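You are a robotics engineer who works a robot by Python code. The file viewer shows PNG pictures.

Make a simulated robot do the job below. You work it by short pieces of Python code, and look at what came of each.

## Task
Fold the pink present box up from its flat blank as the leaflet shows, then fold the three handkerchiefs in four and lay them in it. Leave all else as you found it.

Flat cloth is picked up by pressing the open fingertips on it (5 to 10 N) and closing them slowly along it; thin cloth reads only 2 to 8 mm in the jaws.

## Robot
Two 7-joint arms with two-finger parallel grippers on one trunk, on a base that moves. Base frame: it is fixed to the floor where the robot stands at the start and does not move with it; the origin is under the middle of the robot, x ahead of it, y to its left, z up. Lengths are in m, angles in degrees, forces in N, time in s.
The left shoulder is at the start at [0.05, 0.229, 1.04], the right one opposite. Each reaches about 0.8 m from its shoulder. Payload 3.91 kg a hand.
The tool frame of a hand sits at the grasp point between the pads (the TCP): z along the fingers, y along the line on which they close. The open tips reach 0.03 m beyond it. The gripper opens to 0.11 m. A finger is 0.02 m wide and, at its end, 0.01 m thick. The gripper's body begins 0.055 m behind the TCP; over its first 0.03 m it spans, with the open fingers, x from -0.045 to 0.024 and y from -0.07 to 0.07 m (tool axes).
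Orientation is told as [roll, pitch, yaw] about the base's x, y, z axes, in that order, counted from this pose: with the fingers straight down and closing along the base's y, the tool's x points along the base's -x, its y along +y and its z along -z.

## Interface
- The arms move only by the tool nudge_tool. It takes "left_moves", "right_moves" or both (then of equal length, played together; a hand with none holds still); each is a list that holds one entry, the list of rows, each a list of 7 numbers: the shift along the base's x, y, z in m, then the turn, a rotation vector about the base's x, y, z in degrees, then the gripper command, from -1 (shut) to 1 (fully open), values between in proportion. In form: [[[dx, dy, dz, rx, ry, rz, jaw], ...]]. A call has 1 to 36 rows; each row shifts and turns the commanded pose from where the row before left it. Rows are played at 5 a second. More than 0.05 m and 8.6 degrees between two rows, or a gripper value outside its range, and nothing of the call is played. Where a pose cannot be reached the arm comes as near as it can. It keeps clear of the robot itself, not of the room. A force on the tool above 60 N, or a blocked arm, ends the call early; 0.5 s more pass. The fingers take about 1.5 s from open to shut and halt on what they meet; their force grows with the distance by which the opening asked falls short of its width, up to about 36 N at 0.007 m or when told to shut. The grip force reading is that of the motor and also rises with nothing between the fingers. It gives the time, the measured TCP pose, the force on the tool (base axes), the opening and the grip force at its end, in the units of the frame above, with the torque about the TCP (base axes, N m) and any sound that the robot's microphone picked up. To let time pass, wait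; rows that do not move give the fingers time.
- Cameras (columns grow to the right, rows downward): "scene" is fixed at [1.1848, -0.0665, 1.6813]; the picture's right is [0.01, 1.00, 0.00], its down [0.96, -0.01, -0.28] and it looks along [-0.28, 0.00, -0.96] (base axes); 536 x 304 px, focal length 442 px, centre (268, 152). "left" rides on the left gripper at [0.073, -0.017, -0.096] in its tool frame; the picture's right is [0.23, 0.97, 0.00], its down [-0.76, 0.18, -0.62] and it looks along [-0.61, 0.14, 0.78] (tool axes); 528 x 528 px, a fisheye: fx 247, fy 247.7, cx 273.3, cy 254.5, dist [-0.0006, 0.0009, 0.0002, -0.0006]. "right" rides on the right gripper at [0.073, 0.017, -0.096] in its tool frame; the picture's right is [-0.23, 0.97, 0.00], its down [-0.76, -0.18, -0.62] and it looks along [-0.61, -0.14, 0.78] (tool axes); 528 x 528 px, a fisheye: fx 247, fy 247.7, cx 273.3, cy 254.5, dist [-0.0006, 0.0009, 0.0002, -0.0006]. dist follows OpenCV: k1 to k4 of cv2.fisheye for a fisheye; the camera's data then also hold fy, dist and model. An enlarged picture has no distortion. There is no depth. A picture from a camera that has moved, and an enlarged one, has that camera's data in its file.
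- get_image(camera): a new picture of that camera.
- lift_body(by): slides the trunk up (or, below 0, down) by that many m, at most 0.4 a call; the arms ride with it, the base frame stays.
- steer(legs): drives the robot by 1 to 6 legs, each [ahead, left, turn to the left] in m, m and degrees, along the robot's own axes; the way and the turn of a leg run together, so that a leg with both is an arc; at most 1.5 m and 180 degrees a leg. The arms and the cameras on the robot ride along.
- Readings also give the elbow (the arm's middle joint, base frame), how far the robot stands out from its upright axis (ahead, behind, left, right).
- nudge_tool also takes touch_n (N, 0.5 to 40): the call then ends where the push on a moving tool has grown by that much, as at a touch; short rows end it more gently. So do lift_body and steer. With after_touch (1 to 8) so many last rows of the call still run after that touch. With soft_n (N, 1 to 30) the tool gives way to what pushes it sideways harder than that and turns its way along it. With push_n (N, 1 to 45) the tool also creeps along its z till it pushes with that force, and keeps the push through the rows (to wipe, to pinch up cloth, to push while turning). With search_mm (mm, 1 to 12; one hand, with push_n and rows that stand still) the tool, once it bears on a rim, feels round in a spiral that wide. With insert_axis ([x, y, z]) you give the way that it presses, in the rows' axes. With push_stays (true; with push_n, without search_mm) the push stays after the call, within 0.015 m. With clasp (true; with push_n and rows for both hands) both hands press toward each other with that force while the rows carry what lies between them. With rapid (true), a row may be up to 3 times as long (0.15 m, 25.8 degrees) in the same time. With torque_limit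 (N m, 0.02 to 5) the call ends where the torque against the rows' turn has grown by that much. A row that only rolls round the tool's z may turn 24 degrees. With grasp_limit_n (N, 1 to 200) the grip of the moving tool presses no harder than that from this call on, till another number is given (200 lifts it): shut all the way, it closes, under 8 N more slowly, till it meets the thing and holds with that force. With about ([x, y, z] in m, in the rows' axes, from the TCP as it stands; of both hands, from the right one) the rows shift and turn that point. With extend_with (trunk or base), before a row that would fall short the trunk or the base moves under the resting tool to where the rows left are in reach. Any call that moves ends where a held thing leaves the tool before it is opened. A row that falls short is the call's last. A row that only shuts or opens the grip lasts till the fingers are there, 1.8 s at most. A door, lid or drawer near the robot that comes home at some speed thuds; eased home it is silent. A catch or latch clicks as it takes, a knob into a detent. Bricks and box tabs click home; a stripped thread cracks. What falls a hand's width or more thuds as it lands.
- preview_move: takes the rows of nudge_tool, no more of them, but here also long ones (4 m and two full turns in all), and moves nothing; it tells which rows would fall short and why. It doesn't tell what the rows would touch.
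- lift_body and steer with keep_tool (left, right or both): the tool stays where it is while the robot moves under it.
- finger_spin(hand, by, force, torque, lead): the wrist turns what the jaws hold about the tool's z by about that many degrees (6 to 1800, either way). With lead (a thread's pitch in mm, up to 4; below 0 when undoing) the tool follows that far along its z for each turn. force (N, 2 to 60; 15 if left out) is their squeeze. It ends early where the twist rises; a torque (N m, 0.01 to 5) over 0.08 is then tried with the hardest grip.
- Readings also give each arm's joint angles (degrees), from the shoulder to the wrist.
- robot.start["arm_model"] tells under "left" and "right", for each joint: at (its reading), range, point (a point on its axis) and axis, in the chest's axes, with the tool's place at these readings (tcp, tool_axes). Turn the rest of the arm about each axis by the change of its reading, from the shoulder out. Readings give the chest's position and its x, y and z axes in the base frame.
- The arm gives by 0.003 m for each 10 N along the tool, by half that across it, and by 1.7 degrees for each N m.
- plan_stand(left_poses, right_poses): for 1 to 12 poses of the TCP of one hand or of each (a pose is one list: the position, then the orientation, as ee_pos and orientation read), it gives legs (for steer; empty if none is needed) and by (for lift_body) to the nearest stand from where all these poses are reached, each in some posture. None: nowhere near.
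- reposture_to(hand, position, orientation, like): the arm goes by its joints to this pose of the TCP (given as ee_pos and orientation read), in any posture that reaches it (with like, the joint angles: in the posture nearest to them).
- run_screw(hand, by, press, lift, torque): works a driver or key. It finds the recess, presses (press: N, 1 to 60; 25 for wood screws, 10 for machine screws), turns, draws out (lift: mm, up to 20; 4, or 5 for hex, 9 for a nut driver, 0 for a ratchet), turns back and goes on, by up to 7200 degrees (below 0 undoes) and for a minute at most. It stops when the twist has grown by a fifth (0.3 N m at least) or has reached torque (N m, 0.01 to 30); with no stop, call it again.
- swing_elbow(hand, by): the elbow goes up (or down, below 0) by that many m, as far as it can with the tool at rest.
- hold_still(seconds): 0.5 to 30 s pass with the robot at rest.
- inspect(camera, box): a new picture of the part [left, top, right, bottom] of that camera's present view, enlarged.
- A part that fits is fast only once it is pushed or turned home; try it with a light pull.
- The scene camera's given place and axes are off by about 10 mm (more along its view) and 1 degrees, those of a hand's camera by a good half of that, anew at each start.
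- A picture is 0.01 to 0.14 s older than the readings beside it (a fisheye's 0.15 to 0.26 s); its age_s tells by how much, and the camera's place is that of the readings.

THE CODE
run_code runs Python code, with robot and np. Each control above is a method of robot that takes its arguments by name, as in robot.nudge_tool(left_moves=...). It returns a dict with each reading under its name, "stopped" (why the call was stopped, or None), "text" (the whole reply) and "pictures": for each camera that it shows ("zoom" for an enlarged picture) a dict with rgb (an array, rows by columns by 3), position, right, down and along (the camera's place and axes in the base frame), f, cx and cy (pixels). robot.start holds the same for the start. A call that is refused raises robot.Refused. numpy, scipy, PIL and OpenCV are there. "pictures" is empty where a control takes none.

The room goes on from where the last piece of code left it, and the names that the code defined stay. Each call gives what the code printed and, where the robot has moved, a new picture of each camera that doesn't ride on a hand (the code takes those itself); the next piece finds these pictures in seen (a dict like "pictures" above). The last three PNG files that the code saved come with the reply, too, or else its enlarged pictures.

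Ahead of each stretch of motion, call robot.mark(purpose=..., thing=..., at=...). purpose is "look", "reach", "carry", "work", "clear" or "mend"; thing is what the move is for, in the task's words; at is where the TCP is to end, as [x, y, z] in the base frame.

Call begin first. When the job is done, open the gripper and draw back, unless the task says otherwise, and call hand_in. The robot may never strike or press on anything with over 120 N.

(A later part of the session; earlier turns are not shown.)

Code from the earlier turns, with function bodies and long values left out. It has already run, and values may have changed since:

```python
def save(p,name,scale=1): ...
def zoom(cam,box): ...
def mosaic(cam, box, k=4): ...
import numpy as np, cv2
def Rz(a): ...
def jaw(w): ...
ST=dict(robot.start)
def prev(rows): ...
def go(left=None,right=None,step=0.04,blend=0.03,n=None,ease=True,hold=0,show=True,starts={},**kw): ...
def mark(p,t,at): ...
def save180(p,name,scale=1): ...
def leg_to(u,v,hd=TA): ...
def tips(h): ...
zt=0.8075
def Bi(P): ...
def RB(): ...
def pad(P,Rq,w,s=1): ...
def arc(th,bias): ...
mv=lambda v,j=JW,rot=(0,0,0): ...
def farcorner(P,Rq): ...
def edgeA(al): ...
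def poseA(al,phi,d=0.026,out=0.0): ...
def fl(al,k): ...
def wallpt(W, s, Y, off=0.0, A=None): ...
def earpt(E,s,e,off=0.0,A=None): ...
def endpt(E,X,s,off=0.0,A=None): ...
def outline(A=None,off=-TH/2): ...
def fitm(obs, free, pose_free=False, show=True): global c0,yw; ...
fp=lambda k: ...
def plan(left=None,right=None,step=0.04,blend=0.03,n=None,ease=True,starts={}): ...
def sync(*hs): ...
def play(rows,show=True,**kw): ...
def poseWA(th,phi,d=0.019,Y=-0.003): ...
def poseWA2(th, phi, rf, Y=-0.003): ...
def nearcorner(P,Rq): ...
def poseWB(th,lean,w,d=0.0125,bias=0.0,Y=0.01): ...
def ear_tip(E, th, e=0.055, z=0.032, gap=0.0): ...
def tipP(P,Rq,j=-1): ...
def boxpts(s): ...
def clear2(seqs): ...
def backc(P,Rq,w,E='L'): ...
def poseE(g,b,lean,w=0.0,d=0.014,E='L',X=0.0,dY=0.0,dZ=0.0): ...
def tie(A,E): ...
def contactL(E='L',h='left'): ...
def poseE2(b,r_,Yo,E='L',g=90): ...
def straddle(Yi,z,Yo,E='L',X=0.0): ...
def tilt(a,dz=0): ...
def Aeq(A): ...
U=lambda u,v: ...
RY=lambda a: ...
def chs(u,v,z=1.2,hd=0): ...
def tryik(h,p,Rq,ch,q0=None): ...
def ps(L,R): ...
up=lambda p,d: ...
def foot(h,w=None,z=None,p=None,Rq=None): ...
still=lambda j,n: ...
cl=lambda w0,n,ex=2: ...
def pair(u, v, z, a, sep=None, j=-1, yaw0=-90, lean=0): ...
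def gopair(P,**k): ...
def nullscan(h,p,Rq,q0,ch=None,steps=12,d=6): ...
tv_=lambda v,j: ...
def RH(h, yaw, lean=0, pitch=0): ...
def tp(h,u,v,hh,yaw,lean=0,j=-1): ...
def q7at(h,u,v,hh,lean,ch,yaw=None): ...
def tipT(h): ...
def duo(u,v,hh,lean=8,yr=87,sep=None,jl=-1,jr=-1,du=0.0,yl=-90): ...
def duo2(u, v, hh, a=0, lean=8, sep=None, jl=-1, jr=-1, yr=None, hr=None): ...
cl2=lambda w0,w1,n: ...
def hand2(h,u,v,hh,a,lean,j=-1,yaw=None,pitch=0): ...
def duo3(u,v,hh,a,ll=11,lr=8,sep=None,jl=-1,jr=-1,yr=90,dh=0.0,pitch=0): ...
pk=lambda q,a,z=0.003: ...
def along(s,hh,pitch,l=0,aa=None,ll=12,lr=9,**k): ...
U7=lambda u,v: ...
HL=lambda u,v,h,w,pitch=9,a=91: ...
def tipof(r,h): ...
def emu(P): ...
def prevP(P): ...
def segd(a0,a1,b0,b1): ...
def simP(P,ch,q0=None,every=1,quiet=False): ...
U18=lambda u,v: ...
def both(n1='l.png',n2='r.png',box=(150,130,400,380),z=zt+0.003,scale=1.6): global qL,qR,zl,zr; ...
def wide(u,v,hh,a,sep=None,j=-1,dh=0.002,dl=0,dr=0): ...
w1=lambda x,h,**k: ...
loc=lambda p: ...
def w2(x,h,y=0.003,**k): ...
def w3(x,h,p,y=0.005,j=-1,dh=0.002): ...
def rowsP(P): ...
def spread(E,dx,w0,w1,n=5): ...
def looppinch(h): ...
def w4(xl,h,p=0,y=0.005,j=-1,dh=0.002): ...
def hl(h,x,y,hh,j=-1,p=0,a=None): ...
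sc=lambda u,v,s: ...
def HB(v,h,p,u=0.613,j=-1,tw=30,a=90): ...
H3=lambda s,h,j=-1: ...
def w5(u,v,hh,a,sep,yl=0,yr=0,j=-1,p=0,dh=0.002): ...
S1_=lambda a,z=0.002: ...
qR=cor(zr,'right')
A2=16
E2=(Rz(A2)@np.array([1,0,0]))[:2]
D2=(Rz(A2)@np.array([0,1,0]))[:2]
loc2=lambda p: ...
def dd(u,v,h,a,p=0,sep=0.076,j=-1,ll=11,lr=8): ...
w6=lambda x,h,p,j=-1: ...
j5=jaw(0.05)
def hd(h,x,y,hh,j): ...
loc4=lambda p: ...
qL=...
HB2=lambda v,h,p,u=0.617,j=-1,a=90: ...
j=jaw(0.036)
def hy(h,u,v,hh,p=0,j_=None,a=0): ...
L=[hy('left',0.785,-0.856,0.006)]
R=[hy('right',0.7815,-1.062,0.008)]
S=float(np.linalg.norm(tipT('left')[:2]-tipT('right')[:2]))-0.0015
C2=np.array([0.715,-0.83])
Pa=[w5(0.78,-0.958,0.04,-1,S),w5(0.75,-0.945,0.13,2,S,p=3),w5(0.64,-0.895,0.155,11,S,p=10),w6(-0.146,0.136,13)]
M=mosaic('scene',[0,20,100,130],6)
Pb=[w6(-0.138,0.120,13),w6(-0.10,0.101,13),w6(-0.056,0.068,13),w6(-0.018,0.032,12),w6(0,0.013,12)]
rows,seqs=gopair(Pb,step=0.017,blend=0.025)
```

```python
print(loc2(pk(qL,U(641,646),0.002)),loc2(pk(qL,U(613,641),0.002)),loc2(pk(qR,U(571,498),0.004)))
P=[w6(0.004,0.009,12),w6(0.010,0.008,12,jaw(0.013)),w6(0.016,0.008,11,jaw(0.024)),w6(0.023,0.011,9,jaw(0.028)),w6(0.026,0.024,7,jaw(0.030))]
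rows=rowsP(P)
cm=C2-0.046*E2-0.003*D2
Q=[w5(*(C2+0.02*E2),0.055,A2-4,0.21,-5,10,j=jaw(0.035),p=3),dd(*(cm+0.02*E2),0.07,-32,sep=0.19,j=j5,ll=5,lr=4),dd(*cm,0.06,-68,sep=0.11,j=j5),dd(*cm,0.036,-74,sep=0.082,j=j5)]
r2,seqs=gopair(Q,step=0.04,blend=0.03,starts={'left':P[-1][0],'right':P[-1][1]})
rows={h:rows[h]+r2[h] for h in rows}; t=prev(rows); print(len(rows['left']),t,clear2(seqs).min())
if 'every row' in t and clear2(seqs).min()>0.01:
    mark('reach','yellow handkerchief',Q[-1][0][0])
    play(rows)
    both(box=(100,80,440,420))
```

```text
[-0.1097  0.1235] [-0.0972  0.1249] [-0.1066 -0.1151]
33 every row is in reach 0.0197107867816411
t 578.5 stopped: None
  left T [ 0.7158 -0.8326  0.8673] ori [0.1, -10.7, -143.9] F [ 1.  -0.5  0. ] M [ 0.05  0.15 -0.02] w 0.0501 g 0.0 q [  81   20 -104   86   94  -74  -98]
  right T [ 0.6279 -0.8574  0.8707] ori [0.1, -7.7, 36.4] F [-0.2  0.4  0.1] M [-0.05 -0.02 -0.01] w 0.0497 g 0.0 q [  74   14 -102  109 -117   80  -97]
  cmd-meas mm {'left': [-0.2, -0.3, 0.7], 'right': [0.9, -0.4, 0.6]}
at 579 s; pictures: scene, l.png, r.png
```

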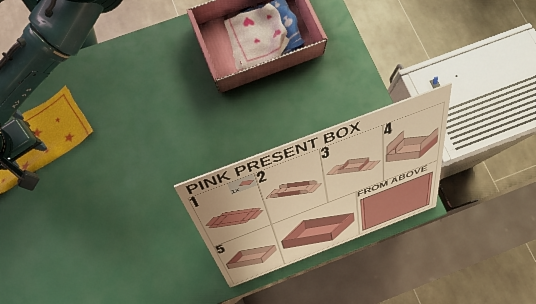

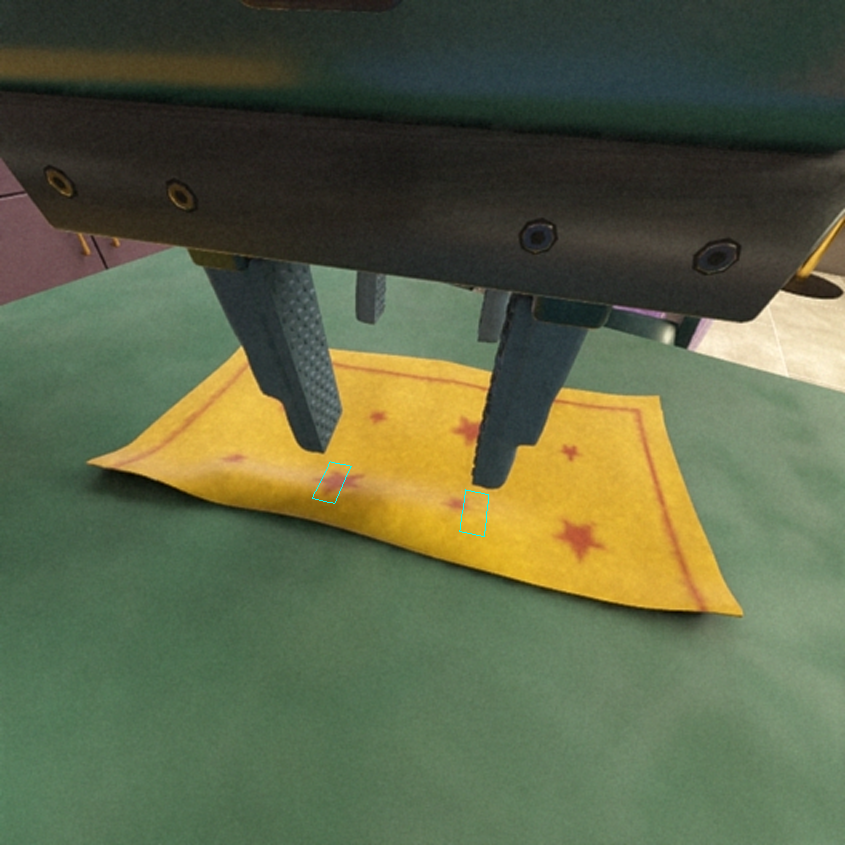

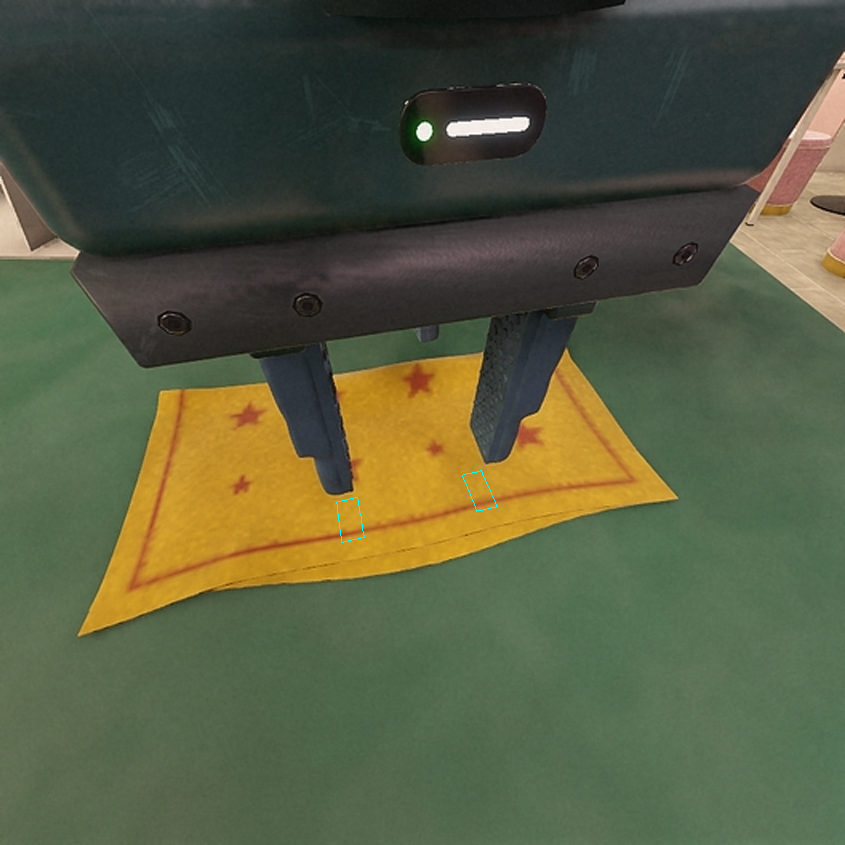

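```python
for a,z in [((87,461),0.008),((743,615),0.006),((400,548),0.005),((338,482),0.009),((456,503),0.009)]: print('L',a,loc2(pk(qL,U(*a),z)))
for a,z in [((78,636),0.004),((678,497),0.004),((400,550),0.005),((400,572),0.004),((353,469),0.006),((435,448),0.006)]: print('R',a,loc2(pk(qR,U(*a),z)))
print(loc2(tipT('left')),loc2(tipT('right')))
```

```text
L (87, 461) [ 0.014  -0.1311]
L (743, 615) [0.0149 0.1159]
L (400, 548) [0.0186 0.0025]
L (338, 482) [-0.0007 -0.0278]
L (456, 503) [-0.0025  0.0195]
R (78, 636) [-0.1113  0.1268]
R (678, 497) [-0.1133 -0.1147]
R (400, 550) [-0.1082  0.0091]
R (400, 572) [-0.1164  0.0109]
R (353, 469) [-0.0645  0.0221]
R (435, 448) [-0.0618 -0.0187]
[-0.0046 -0.0028] [-0.0879 -0.0023]
at 579 s; pictures: none, as the robot has not moved
```

```python
L=[hd('left',-0.002,-0.004,0.02,j5),hd('left',-0.002,-0.004,0.008,j5)]; R=[hd('right',-0.086,0.001,0.022,j5),hd('right',-0.086,0.001,0.010,j5)]
mark('reach','yellow handkerchief',L[-1][0])
go(L,R,n=4,blend=0.008,show=False)
mark('work','yellow handkerchief',L[-1][0]-[0,0,0.006])
play({'left':still(j5,5),'right':still(j5,5)},push_n=7,show=False)
r=play({'left':cl2(0.05,0.016,6),'right':cl2(0.05,0.016,6)},push_n=7,grasp_limit_n=36)
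zl=zoom('left',(170,130,390,350)); save180(zl,'l.png',1.6); zr=zoom('right',(150,130,370,350)); save180(zr,'r.png',1.6)
```

```text
t 588.5 stopped: None
  left T [ 0.7169 -0.8333  0.8338] ori [0.2, -10.9, -143.8] F [-1.1 -0.6  7.4] M [ 0.07  0.18 -0.05] w 0.0078 g 11.1 q [  78   18 -106   82   92  -70 -100]
  right T [ 0.6293 -0.852   0.8367] ori [0.3, -8.3, 36.4] F [1.2 1.4 6.5] M [-0.05  0.03 -0.03] w 0.009 g 35.7 q [  71   12 -104  105 -121   76  -97]
  cmd-meas mm {'left': [0.0, 0.0, 0.0], 'right': [0.0, 0.0, 0.0]}
at 589 s; pictures: scene, l.png, r.png
```

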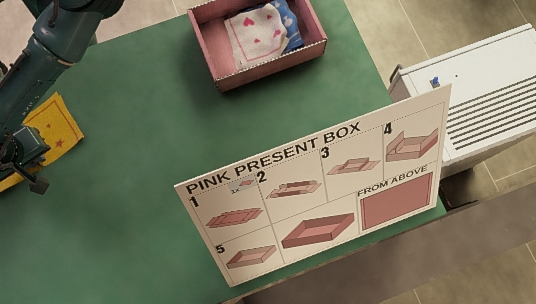

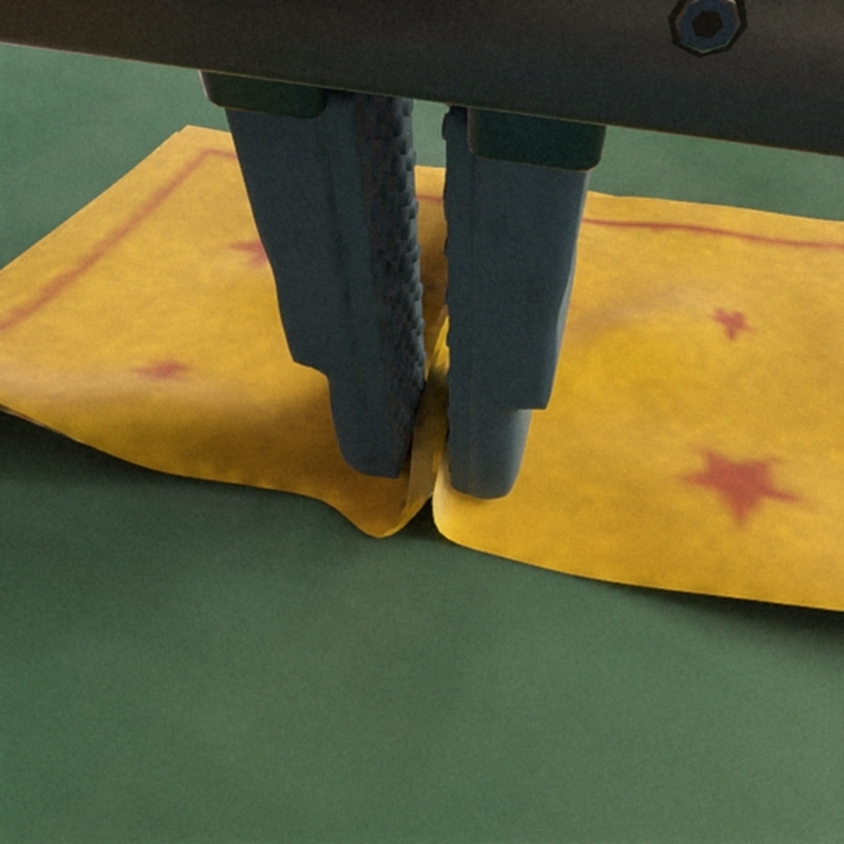

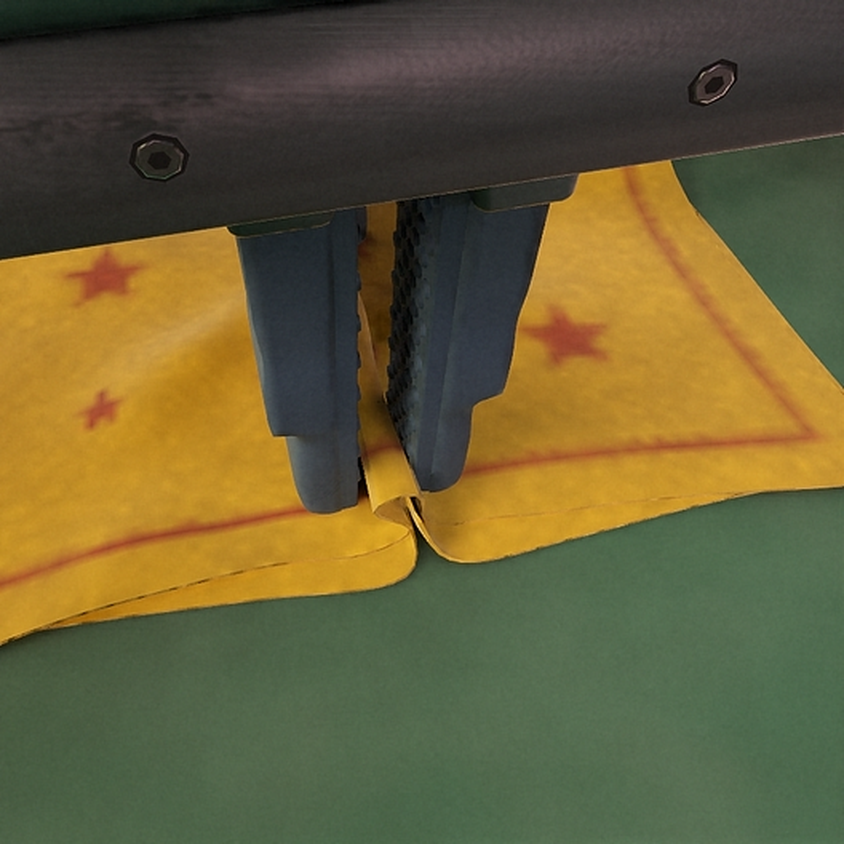

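```python
r=play({'left':still(-1,6),'right':still(-1,6)},grasp_limit_n=60)
z1=zoom('left',(240,195,320,275)); save180(z1,'z1.png',1.6); z2=zoom('right',(222,185,302,265)); save180(z2,'z2.png',1.6)
```

```text
t 589.8 stopped: None
  left T [ 0.7169 -0.8333  0.8338] ori [0.2, -10.9, -143.8] F [-1.  -0.5  7.8] M [ 0.08  0.17 -0.05] w 0.0078 g 10.7 q [  78   18 -106   82   92  -70 -100]
  right T [ 0.6293 -0.852   0.8367] ori [0.3, -8.3, 36.4] F [1.4 1.2 6.5] M [-0.02  0.05 -0.03] w 0.009 g 36.2 q [  71   12 -104  105 -121   76  -97]
  cmd-meas mm {'left': [0.0, 0.0, 0.0], 'right': [0.0, 0.0, 0.0]}
at 590 s; pictures: scene, z1.png, z2.png
```

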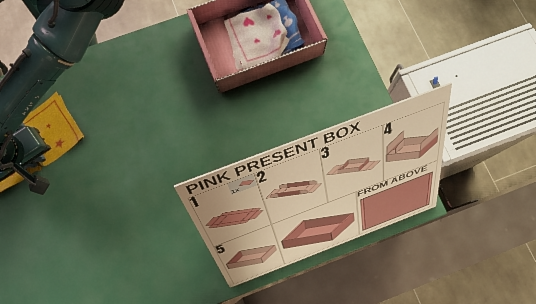

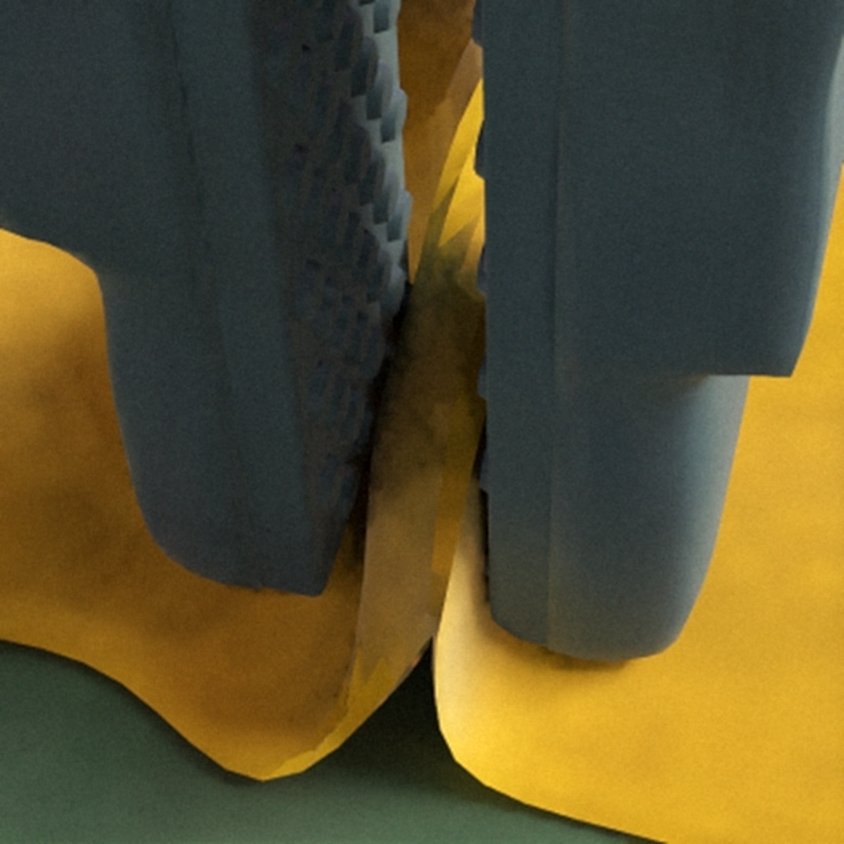

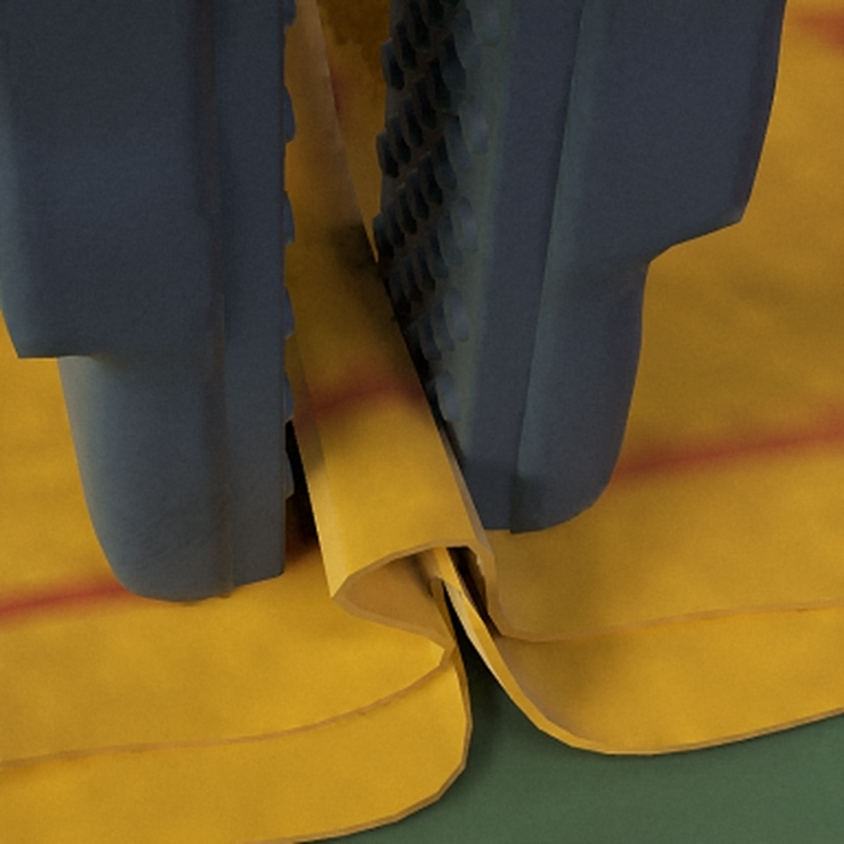

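```python
tl,tr=loc2(tipT('left')),loc2(tipT('right')); hl_,hr_=tipT('left')[2],tipT('right')[2]
def hd2(h,t,hh,j_,p): return hand2(h,*(C2+t[0]*E2+t[1]*D2),hh,-74,11 if h=='left' else 8,j_,pitch=p)
P=[(hd2('left',tl,hl_+dz,jaw(w),p),hd2('right',tr,hr_+dz,jaw(w),p)) for w,p,dz in ((0.016,0,0.0005),(0.020,4,0.0015),(0.020,8,0.003))]
mark('mend','yellow handkerchief',P[-1][0][0])
play(rowsP(P),show=False)
r=play({'left':still(-1,2),'right':still(-1,2)},grasp_limit_n=36)
z1=zoom('left',(240,195,320,275)); save180(z1,'z1.png',1.6); z2=zoom('right',(222,185,302,265)); save180(z2,'z2.png',1.6)
```

```text
t 592.4 stopped: None
  left T [ 0.7181 -0.8373  0.8351] ori [-8.1, -10.6, -142.3] F [ 0.2 -1.2  4.9] M [-0.06  0.13  0.  ] w 0.0074 g 33.1 q [  79   12 -107   76   93  -78  -99]
  right T [ 0.6303 -0.8555  0.8382] ori [7.7, -7.9, 35.5] F [ 1.5 -0.1  4.4] M [-0.14  0.03  0.  ] w 0.0085 g 35.9 q [  70   17 -102  107 -121   70 -100]
  cmd-meas mm {'left': [-0.2, 0.7, 1.5], 'right': [-0.1, 0.4, 1.3]}
at 592 s; pictures: scene, z1.png, z2.png
```

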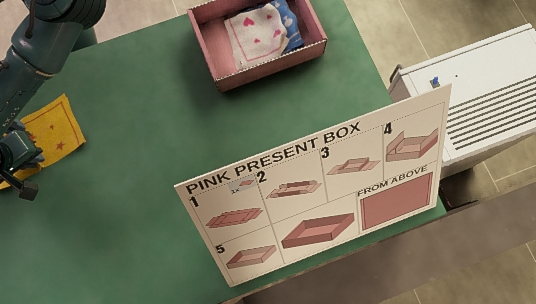

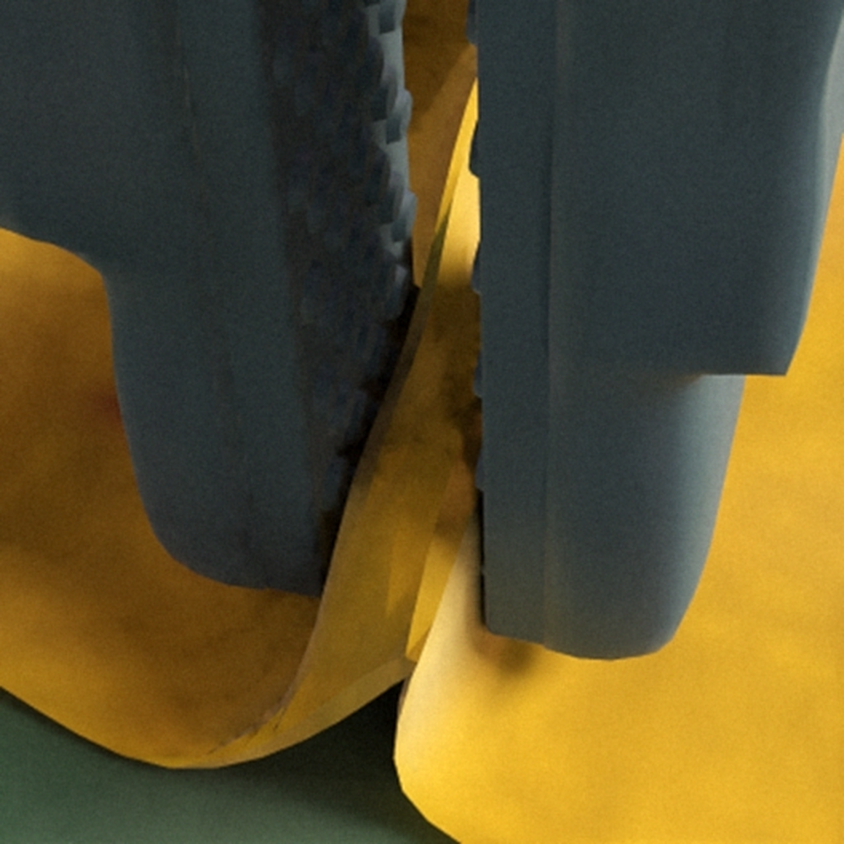

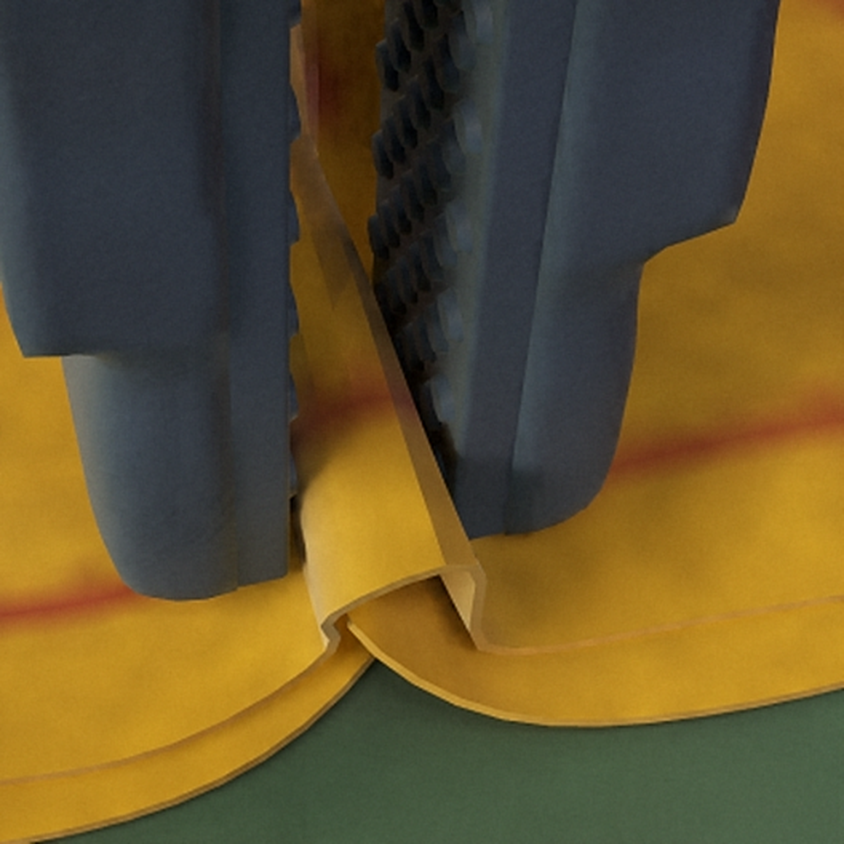

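```python
both(box=(70,70,470,470))
```

```text
at 592 s; pictures: l.png, r.png
```

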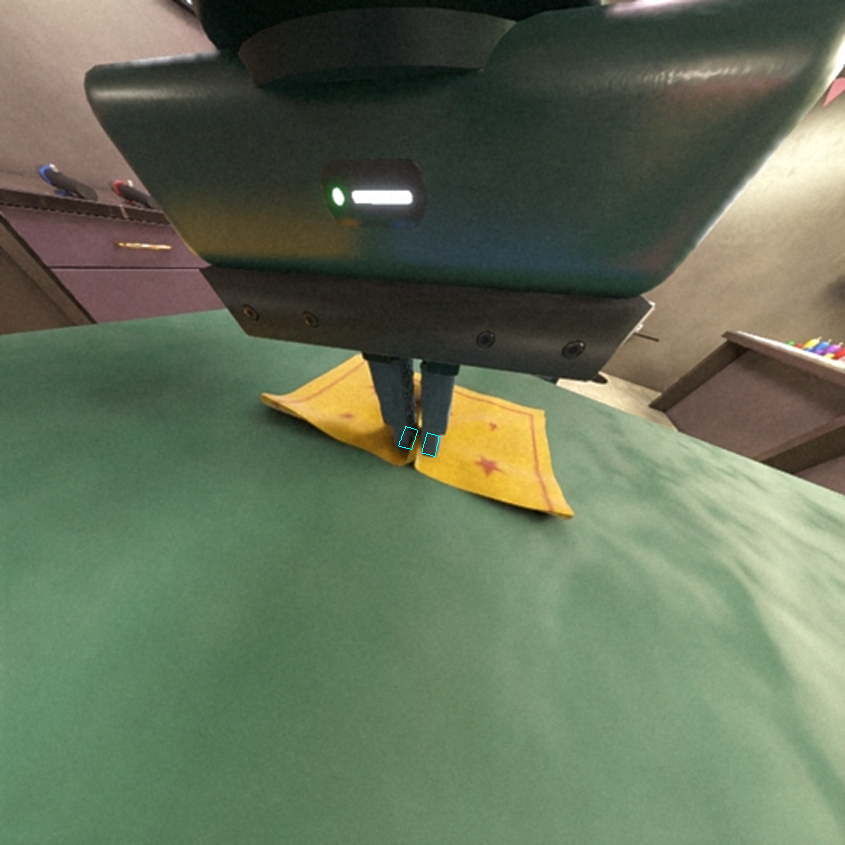

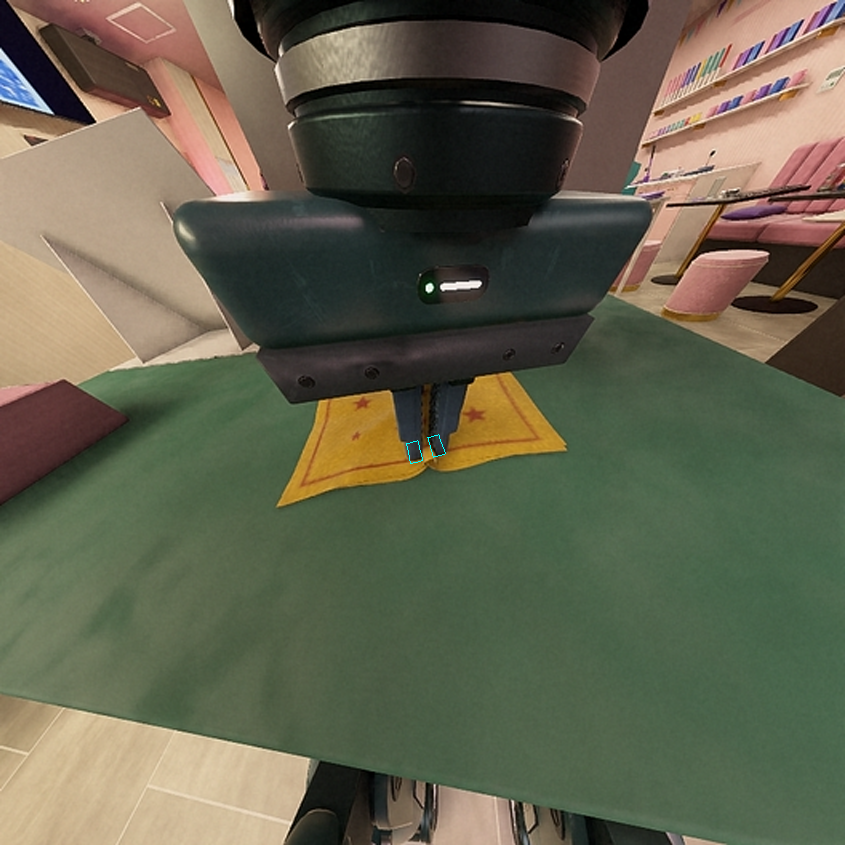

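```python
for a,z in [((261,398),0.006),((573,515),0.005),((415,462),0.003),((488,466),0.005),((347,416),0.005)]: print('L',a,loc2(pk(qL,U(*a),z)))
for a,z in [((276,507),0.004),((566,447),0.004),((429,465),0.008),((355,436),0.005),((476,415),0.005)]: print('R',a,loc2(pk(qR,U(*a),z)))
print(loc2(tipT('left')),loc2(tipT('right')))
```

```text
L (261, 398) [ 0.0027 -0.1212]
L (573, 515) [0.0209 0.0967]
L (415, 462) [ 0.0154 -0.0025]
L (488, 466) [0.003  0.0453]
L (347, 416) [-0.0048 -0.0599]
R (276, 507) [-0.0997  0.1143]
R (566, 447) [-0.1182 -0.0915]
R (429, 465) [-0.104   0.0029]
R (355, 436) [-0.0529  0.0577]
R (476, 415) [-0.0678 -0.0482]
[-0.0037 -0.0045] [-0.085   0.0021]
at 592 s; pictures: none, as the robot has not moved
```

```python
AD=-79; ED=(Rz(AD)@np.array([1,0,0]))[:2]
pl0,pr0=tipT('left'),tipT('right')
def hd3(h,p0,s,hh,j_,p=0,a=AD): return hand2(h,*(p0[:2]+s*ED),hh,a,11 if h=='left' else 8,j_,pitch=p)
P=[(hd3('left',pl0,s,hl_+dz,jaw(w),p,a),hd3('right',pr0,s,hr_+dz,jaw(w),p,a)) for w,p,dz,s,a in ((0.014,3,-0.0005,0,-75),(0.022,0,-0.0015,0,-77),(0.032,0,-0.0015,0,-79),(0.042,0,-0.0015,0,-79),(0.051,0,-0.0015,0,-79),(0.051,0,-0.0005,0,-79),(0.051,0,0.007,-0.001,-79),(0.051,0,0.010,-0.0045,-79))]
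print(ED,D2)
mark('mend','yellow handkerchief',P[-1][0][0])
play(rowsP(P)); sync()
both(box=(130,110,410,390))
```

```text
[ 0.1908 -0.9816] [-0.2756  0.9613]
t 594.8 stopped: None
  left T [ 0.7171 -0.8293  0.8405] ori [-0.1, -10.9, -148.5] F [ 0.8 -0.6 -0.3] M [ 0.07  0.12 -0.02] w 0.0513 g 0.1 q [  78   18 -105   83   92  -73 -105]
  right T [ 0.628  -0.8484  0.844 ] ori [-0.4, -7.4, 31.6] F [-0.3  0.3 -0.1] M [-0.05 -0.03 -0.02] w 0.0506 g 0.0 q [  72   11 -103  104 -120   79  -92]
  cmd-meas mm {'left': [-0.6, -0.7, 3.3], 'right': [0.5, 0.7, 2.7]}
at 595 s; pictures: scene, l.png, r.png
```

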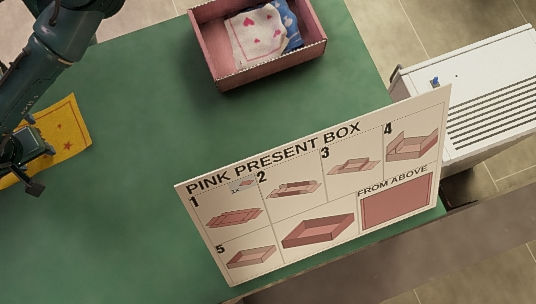

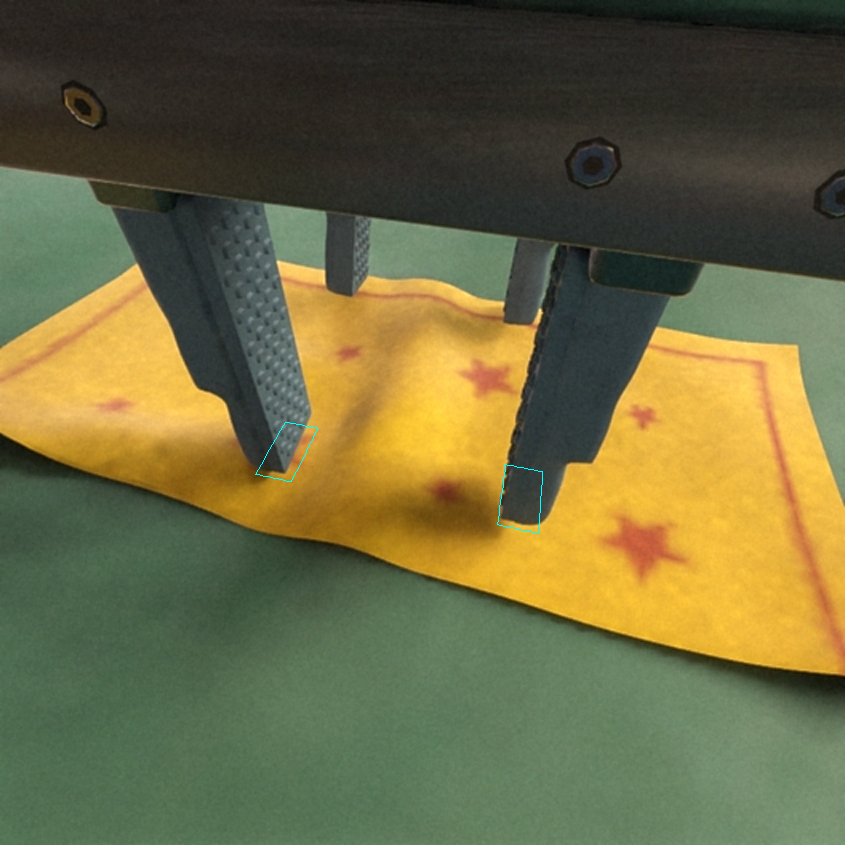

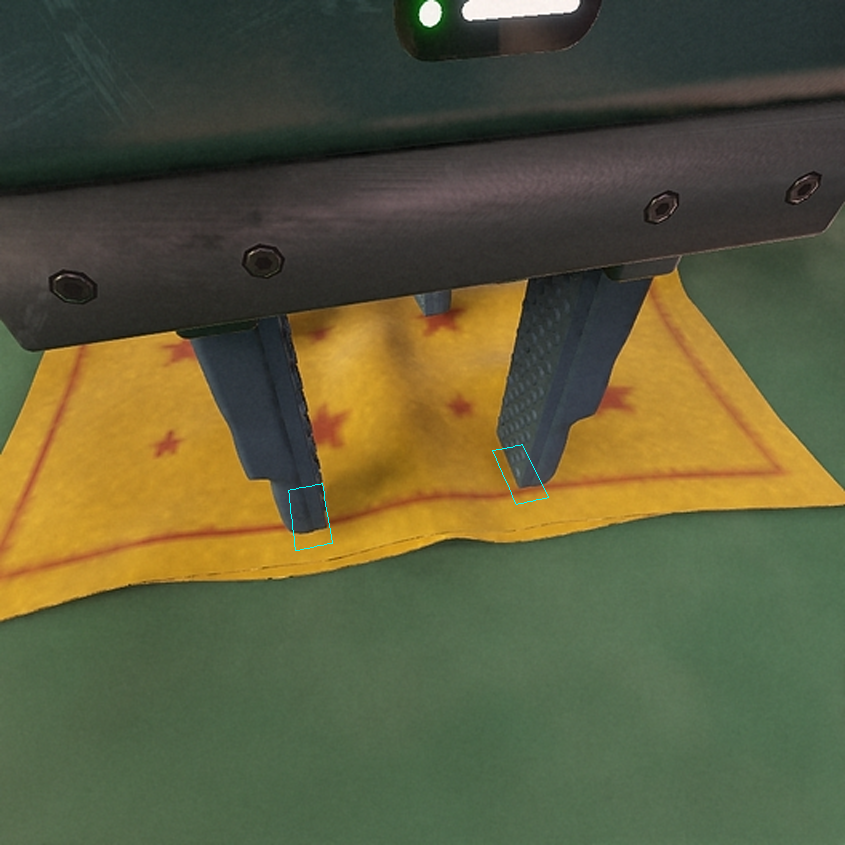

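```python
ax=-ED; cr=np.array([ax[1],-ax[0]])
for q,h,pts in ((qL,'left',[(116,405),(446,491),(643,545),(349,353),(487,378),(643,416)]),(qR,'right',[(167,443),(325,428),(460,406),(612,398)])):
    t=tipT(h)[:2]
    print(h,[((pk(q,U(*a),0.004 if h=='left' else 0.006)-t)@np.array([ax,cr]).T).round(4).tolist() for a in pts])
print((tipT('left')-tipT('right'))[:2]@np.array([ax,cr]).T)
```

```text
left [[-0.0817, -0.0026], [0.0124, 0.0039], [0.0587, 0.0078], [-0.0274, -0.0433], [0.0164, -0.0427], [0.0618, -0.0378]]
right [[0.0681, 0.0331], [0.0218, 0.0279], [-0.0206, 0.0272], [-0.0681, 0.0191]]
[0.0019 0.0832]
at 595 s; pictures: none, as the robot has not moved
```

```python
AD=-84; pl0,pr0=tipT('left'),tipT('right')
L=[hd3('left',pl0,0.003,0.005,j5,0,AD)]; R=[hd3('right',pr0,-0.003,0.008,j5,0,AD)]
mark('mend','yellow handkerchief',L[-1][0])
go(L,R,n=2,show=False)
play({'left':still(j5,4),'right':still(j5,4)},push_n=7,show=False)
r=play({'left':cl2(0.05,0.016,6),'right':cl2(0.05,0.016,6)},push_n=7,grasp_limit_n=30)
z1=zoom('left',(230,185,330,285)); save180(z1,'z1.png',1.6); z2=zoom('right',(212,175,312,275)); save180(z2,'z2.png',1.6)
```

```text
t 600.1 stopped: None
  left T [ 0.7165 -0.8339  0.8337] ori [0.3, -10.8, -154.1] F [-0.7  0.7  8.5] M [ 0.1   0.18 -0.01] w 0.0023 g 36.1 q [  78   17 -106   81   92  -72 -110]
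  right T [ 0.6281 -0.8447  0.8371] ori [0.4, -8.4, 26.2] F [0.6 0.3 8.1] M [-0.02 -0.03 -0.01] w 0.0028 g 36.4 q [  70   10 -103  103 -122   79  -87]
  cmd-meas mm {'left': [0.0, 0.0, 0.0], 'right': [0.0, 0.0, 0.0]}
at 600 s; pictures: scene, z1.png, z2.png
```

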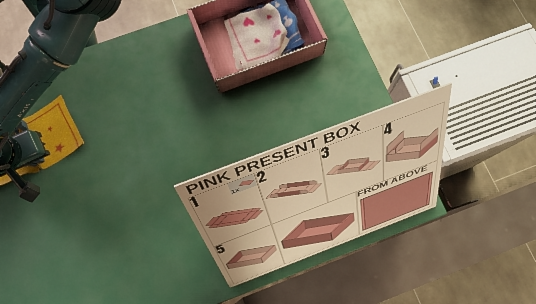

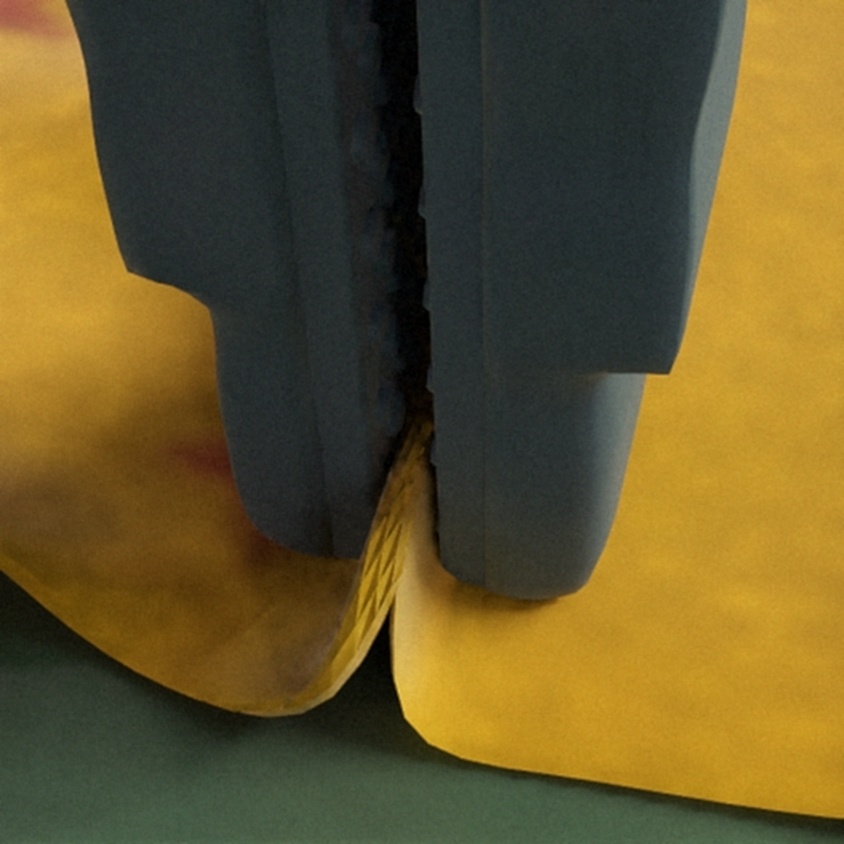

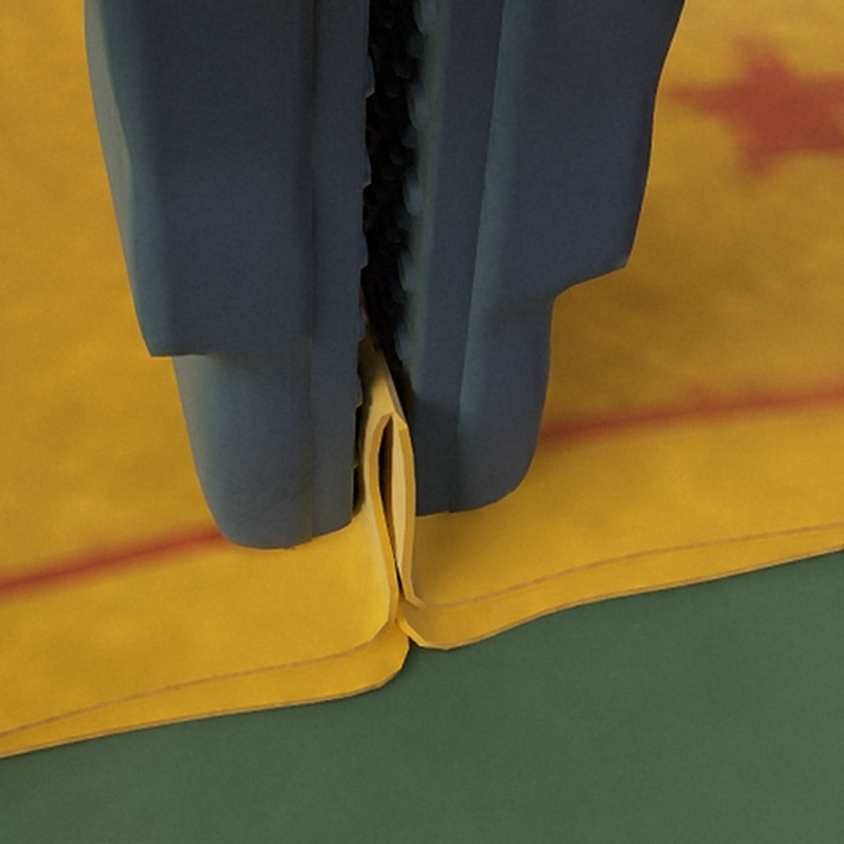

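```python
import inspect as _i
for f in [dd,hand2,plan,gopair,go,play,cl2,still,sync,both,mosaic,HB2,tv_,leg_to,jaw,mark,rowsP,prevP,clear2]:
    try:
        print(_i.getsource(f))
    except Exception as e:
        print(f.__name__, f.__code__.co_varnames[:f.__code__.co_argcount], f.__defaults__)
print(tipT('left'),tipT('right'))
print(ST.keys())
```

```text
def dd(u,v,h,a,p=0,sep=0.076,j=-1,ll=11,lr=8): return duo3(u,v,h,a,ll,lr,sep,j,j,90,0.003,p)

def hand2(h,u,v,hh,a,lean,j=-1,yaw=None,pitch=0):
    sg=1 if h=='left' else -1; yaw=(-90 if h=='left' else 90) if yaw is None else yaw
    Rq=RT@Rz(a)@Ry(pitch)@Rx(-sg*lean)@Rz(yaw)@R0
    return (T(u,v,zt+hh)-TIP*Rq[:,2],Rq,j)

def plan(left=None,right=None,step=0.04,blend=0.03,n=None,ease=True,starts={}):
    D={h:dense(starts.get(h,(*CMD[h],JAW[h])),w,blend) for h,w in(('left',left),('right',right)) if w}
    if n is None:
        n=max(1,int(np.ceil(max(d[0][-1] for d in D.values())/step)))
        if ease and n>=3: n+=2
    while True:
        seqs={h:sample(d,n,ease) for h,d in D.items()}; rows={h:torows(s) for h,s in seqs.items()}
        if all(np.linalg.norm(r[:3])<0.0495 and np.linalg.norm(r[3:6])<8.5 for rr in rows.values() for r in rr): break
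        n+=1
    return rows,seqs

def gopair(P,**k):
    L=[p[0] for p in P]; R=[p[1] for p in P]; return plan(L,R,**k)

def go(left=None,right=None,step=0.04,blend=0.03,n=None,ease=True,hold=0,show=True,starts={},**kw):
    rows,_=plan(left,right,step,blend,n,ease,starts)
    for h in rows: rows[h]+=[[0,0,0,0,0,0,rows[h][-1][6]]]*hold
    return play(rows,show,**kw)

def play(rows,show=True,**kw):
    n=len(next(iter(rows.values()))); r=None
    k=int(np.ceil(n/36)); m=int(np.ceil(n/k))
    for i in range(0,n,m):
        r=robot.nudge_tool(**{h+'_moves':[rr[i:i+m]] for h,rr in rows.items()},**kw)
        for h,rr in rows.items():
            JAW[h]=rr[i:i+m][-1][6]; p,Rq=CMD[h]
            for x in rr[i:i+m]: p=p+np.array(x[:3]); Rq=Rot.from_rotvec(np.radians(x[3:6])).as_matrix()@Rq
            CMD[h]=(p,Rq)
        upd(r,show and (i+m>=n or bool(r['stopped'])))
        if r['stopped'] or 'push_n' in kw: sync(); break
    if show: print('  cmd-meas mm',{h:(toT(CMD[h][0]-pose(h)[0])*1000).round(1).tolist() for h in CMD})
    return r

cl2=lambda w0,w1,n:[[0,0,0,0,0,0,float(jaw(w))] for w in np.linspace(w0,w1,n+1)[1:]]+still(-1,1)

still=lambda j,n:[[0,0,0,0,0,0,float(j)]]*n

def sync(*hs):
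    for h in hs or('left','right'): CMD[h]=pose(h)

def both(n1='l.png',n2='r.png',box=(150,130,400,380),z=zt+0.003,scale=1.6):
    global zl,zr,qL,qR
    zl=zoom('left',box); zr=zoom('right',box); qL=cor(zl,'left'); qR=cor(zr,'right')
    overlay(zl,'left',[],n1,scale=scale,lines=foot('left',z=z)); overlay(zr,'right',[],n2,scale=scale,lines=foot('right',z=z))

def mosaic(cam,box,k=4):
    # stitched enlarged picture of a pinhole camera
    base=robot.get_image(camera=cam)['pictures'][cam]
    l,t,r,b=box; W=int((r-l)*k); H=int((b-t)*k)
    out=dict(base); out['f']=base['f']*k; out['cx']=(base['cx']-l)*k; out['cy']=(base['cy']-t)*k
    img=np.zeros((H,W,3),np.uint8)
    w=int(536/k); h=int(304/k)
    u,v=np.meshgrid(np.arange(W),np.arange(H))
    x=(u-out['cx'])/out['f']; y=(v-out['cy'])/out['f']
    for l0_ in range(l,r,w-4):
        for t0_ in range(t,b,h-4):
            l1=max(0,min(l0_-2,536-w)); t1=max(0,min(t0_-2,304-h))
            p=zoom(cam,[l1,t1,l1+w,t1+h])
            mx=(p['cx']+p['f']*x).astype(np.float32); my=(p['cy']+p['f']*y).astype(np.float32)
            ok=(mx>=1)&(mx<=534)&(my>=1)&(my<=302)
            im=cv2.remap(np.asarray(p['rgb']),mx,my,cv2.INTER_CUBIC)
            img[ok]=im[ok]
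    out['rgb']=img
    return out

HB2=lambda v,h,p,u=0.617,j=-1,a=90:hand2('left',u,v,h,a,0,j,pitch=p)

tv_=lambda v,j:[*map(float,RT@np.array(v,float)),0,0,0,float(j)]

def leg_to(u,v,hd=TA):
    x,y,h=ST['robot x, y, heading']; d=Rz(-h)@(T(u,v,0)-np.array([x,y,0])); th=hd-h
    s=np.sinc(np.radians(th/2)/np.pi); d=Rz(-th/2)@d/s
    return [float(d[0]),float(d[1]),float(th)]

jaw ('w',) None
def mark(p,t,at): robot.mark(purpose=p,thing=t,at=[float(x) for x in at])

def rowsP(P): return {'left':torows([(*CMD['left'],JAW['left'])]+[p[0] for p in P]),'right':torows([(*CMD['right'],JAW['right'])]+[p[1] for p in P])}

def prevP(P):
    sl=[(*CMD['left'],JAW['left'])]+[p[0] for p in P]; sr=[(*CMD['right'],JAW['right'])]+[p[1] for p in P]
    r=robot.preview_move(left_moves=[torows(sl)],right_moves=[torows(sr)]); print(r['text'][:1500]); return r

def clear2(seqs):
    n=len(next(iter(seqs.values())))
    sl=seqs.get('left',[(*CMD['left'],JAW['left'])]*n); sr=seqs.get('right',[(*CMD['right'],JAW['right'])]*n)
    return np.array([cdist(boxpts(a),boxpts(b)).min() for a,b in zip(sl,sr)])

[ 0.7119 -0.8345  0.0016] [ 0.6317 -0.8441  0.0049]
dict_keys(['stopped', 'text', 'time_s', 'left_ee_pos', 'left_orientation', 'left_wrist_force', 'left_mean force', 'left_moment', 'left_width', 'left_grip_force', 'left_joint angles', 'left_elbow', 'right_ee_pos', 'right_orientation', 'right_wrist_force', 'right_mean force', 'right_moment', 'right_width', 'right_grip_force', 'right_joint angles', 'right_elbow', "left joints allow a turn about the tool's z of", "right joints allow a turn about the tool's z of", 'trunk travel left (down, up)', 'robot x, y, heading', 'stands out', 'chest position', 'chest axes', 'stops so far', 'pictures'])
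at 600 s; pictures: none, as the robot has not moved
```

```python
q=mosaic('scene',[170,0,536,200],3); save(q,'s.png'); both()
```

```text
at 600 s; pictures: s.png, l.png, r.png
```

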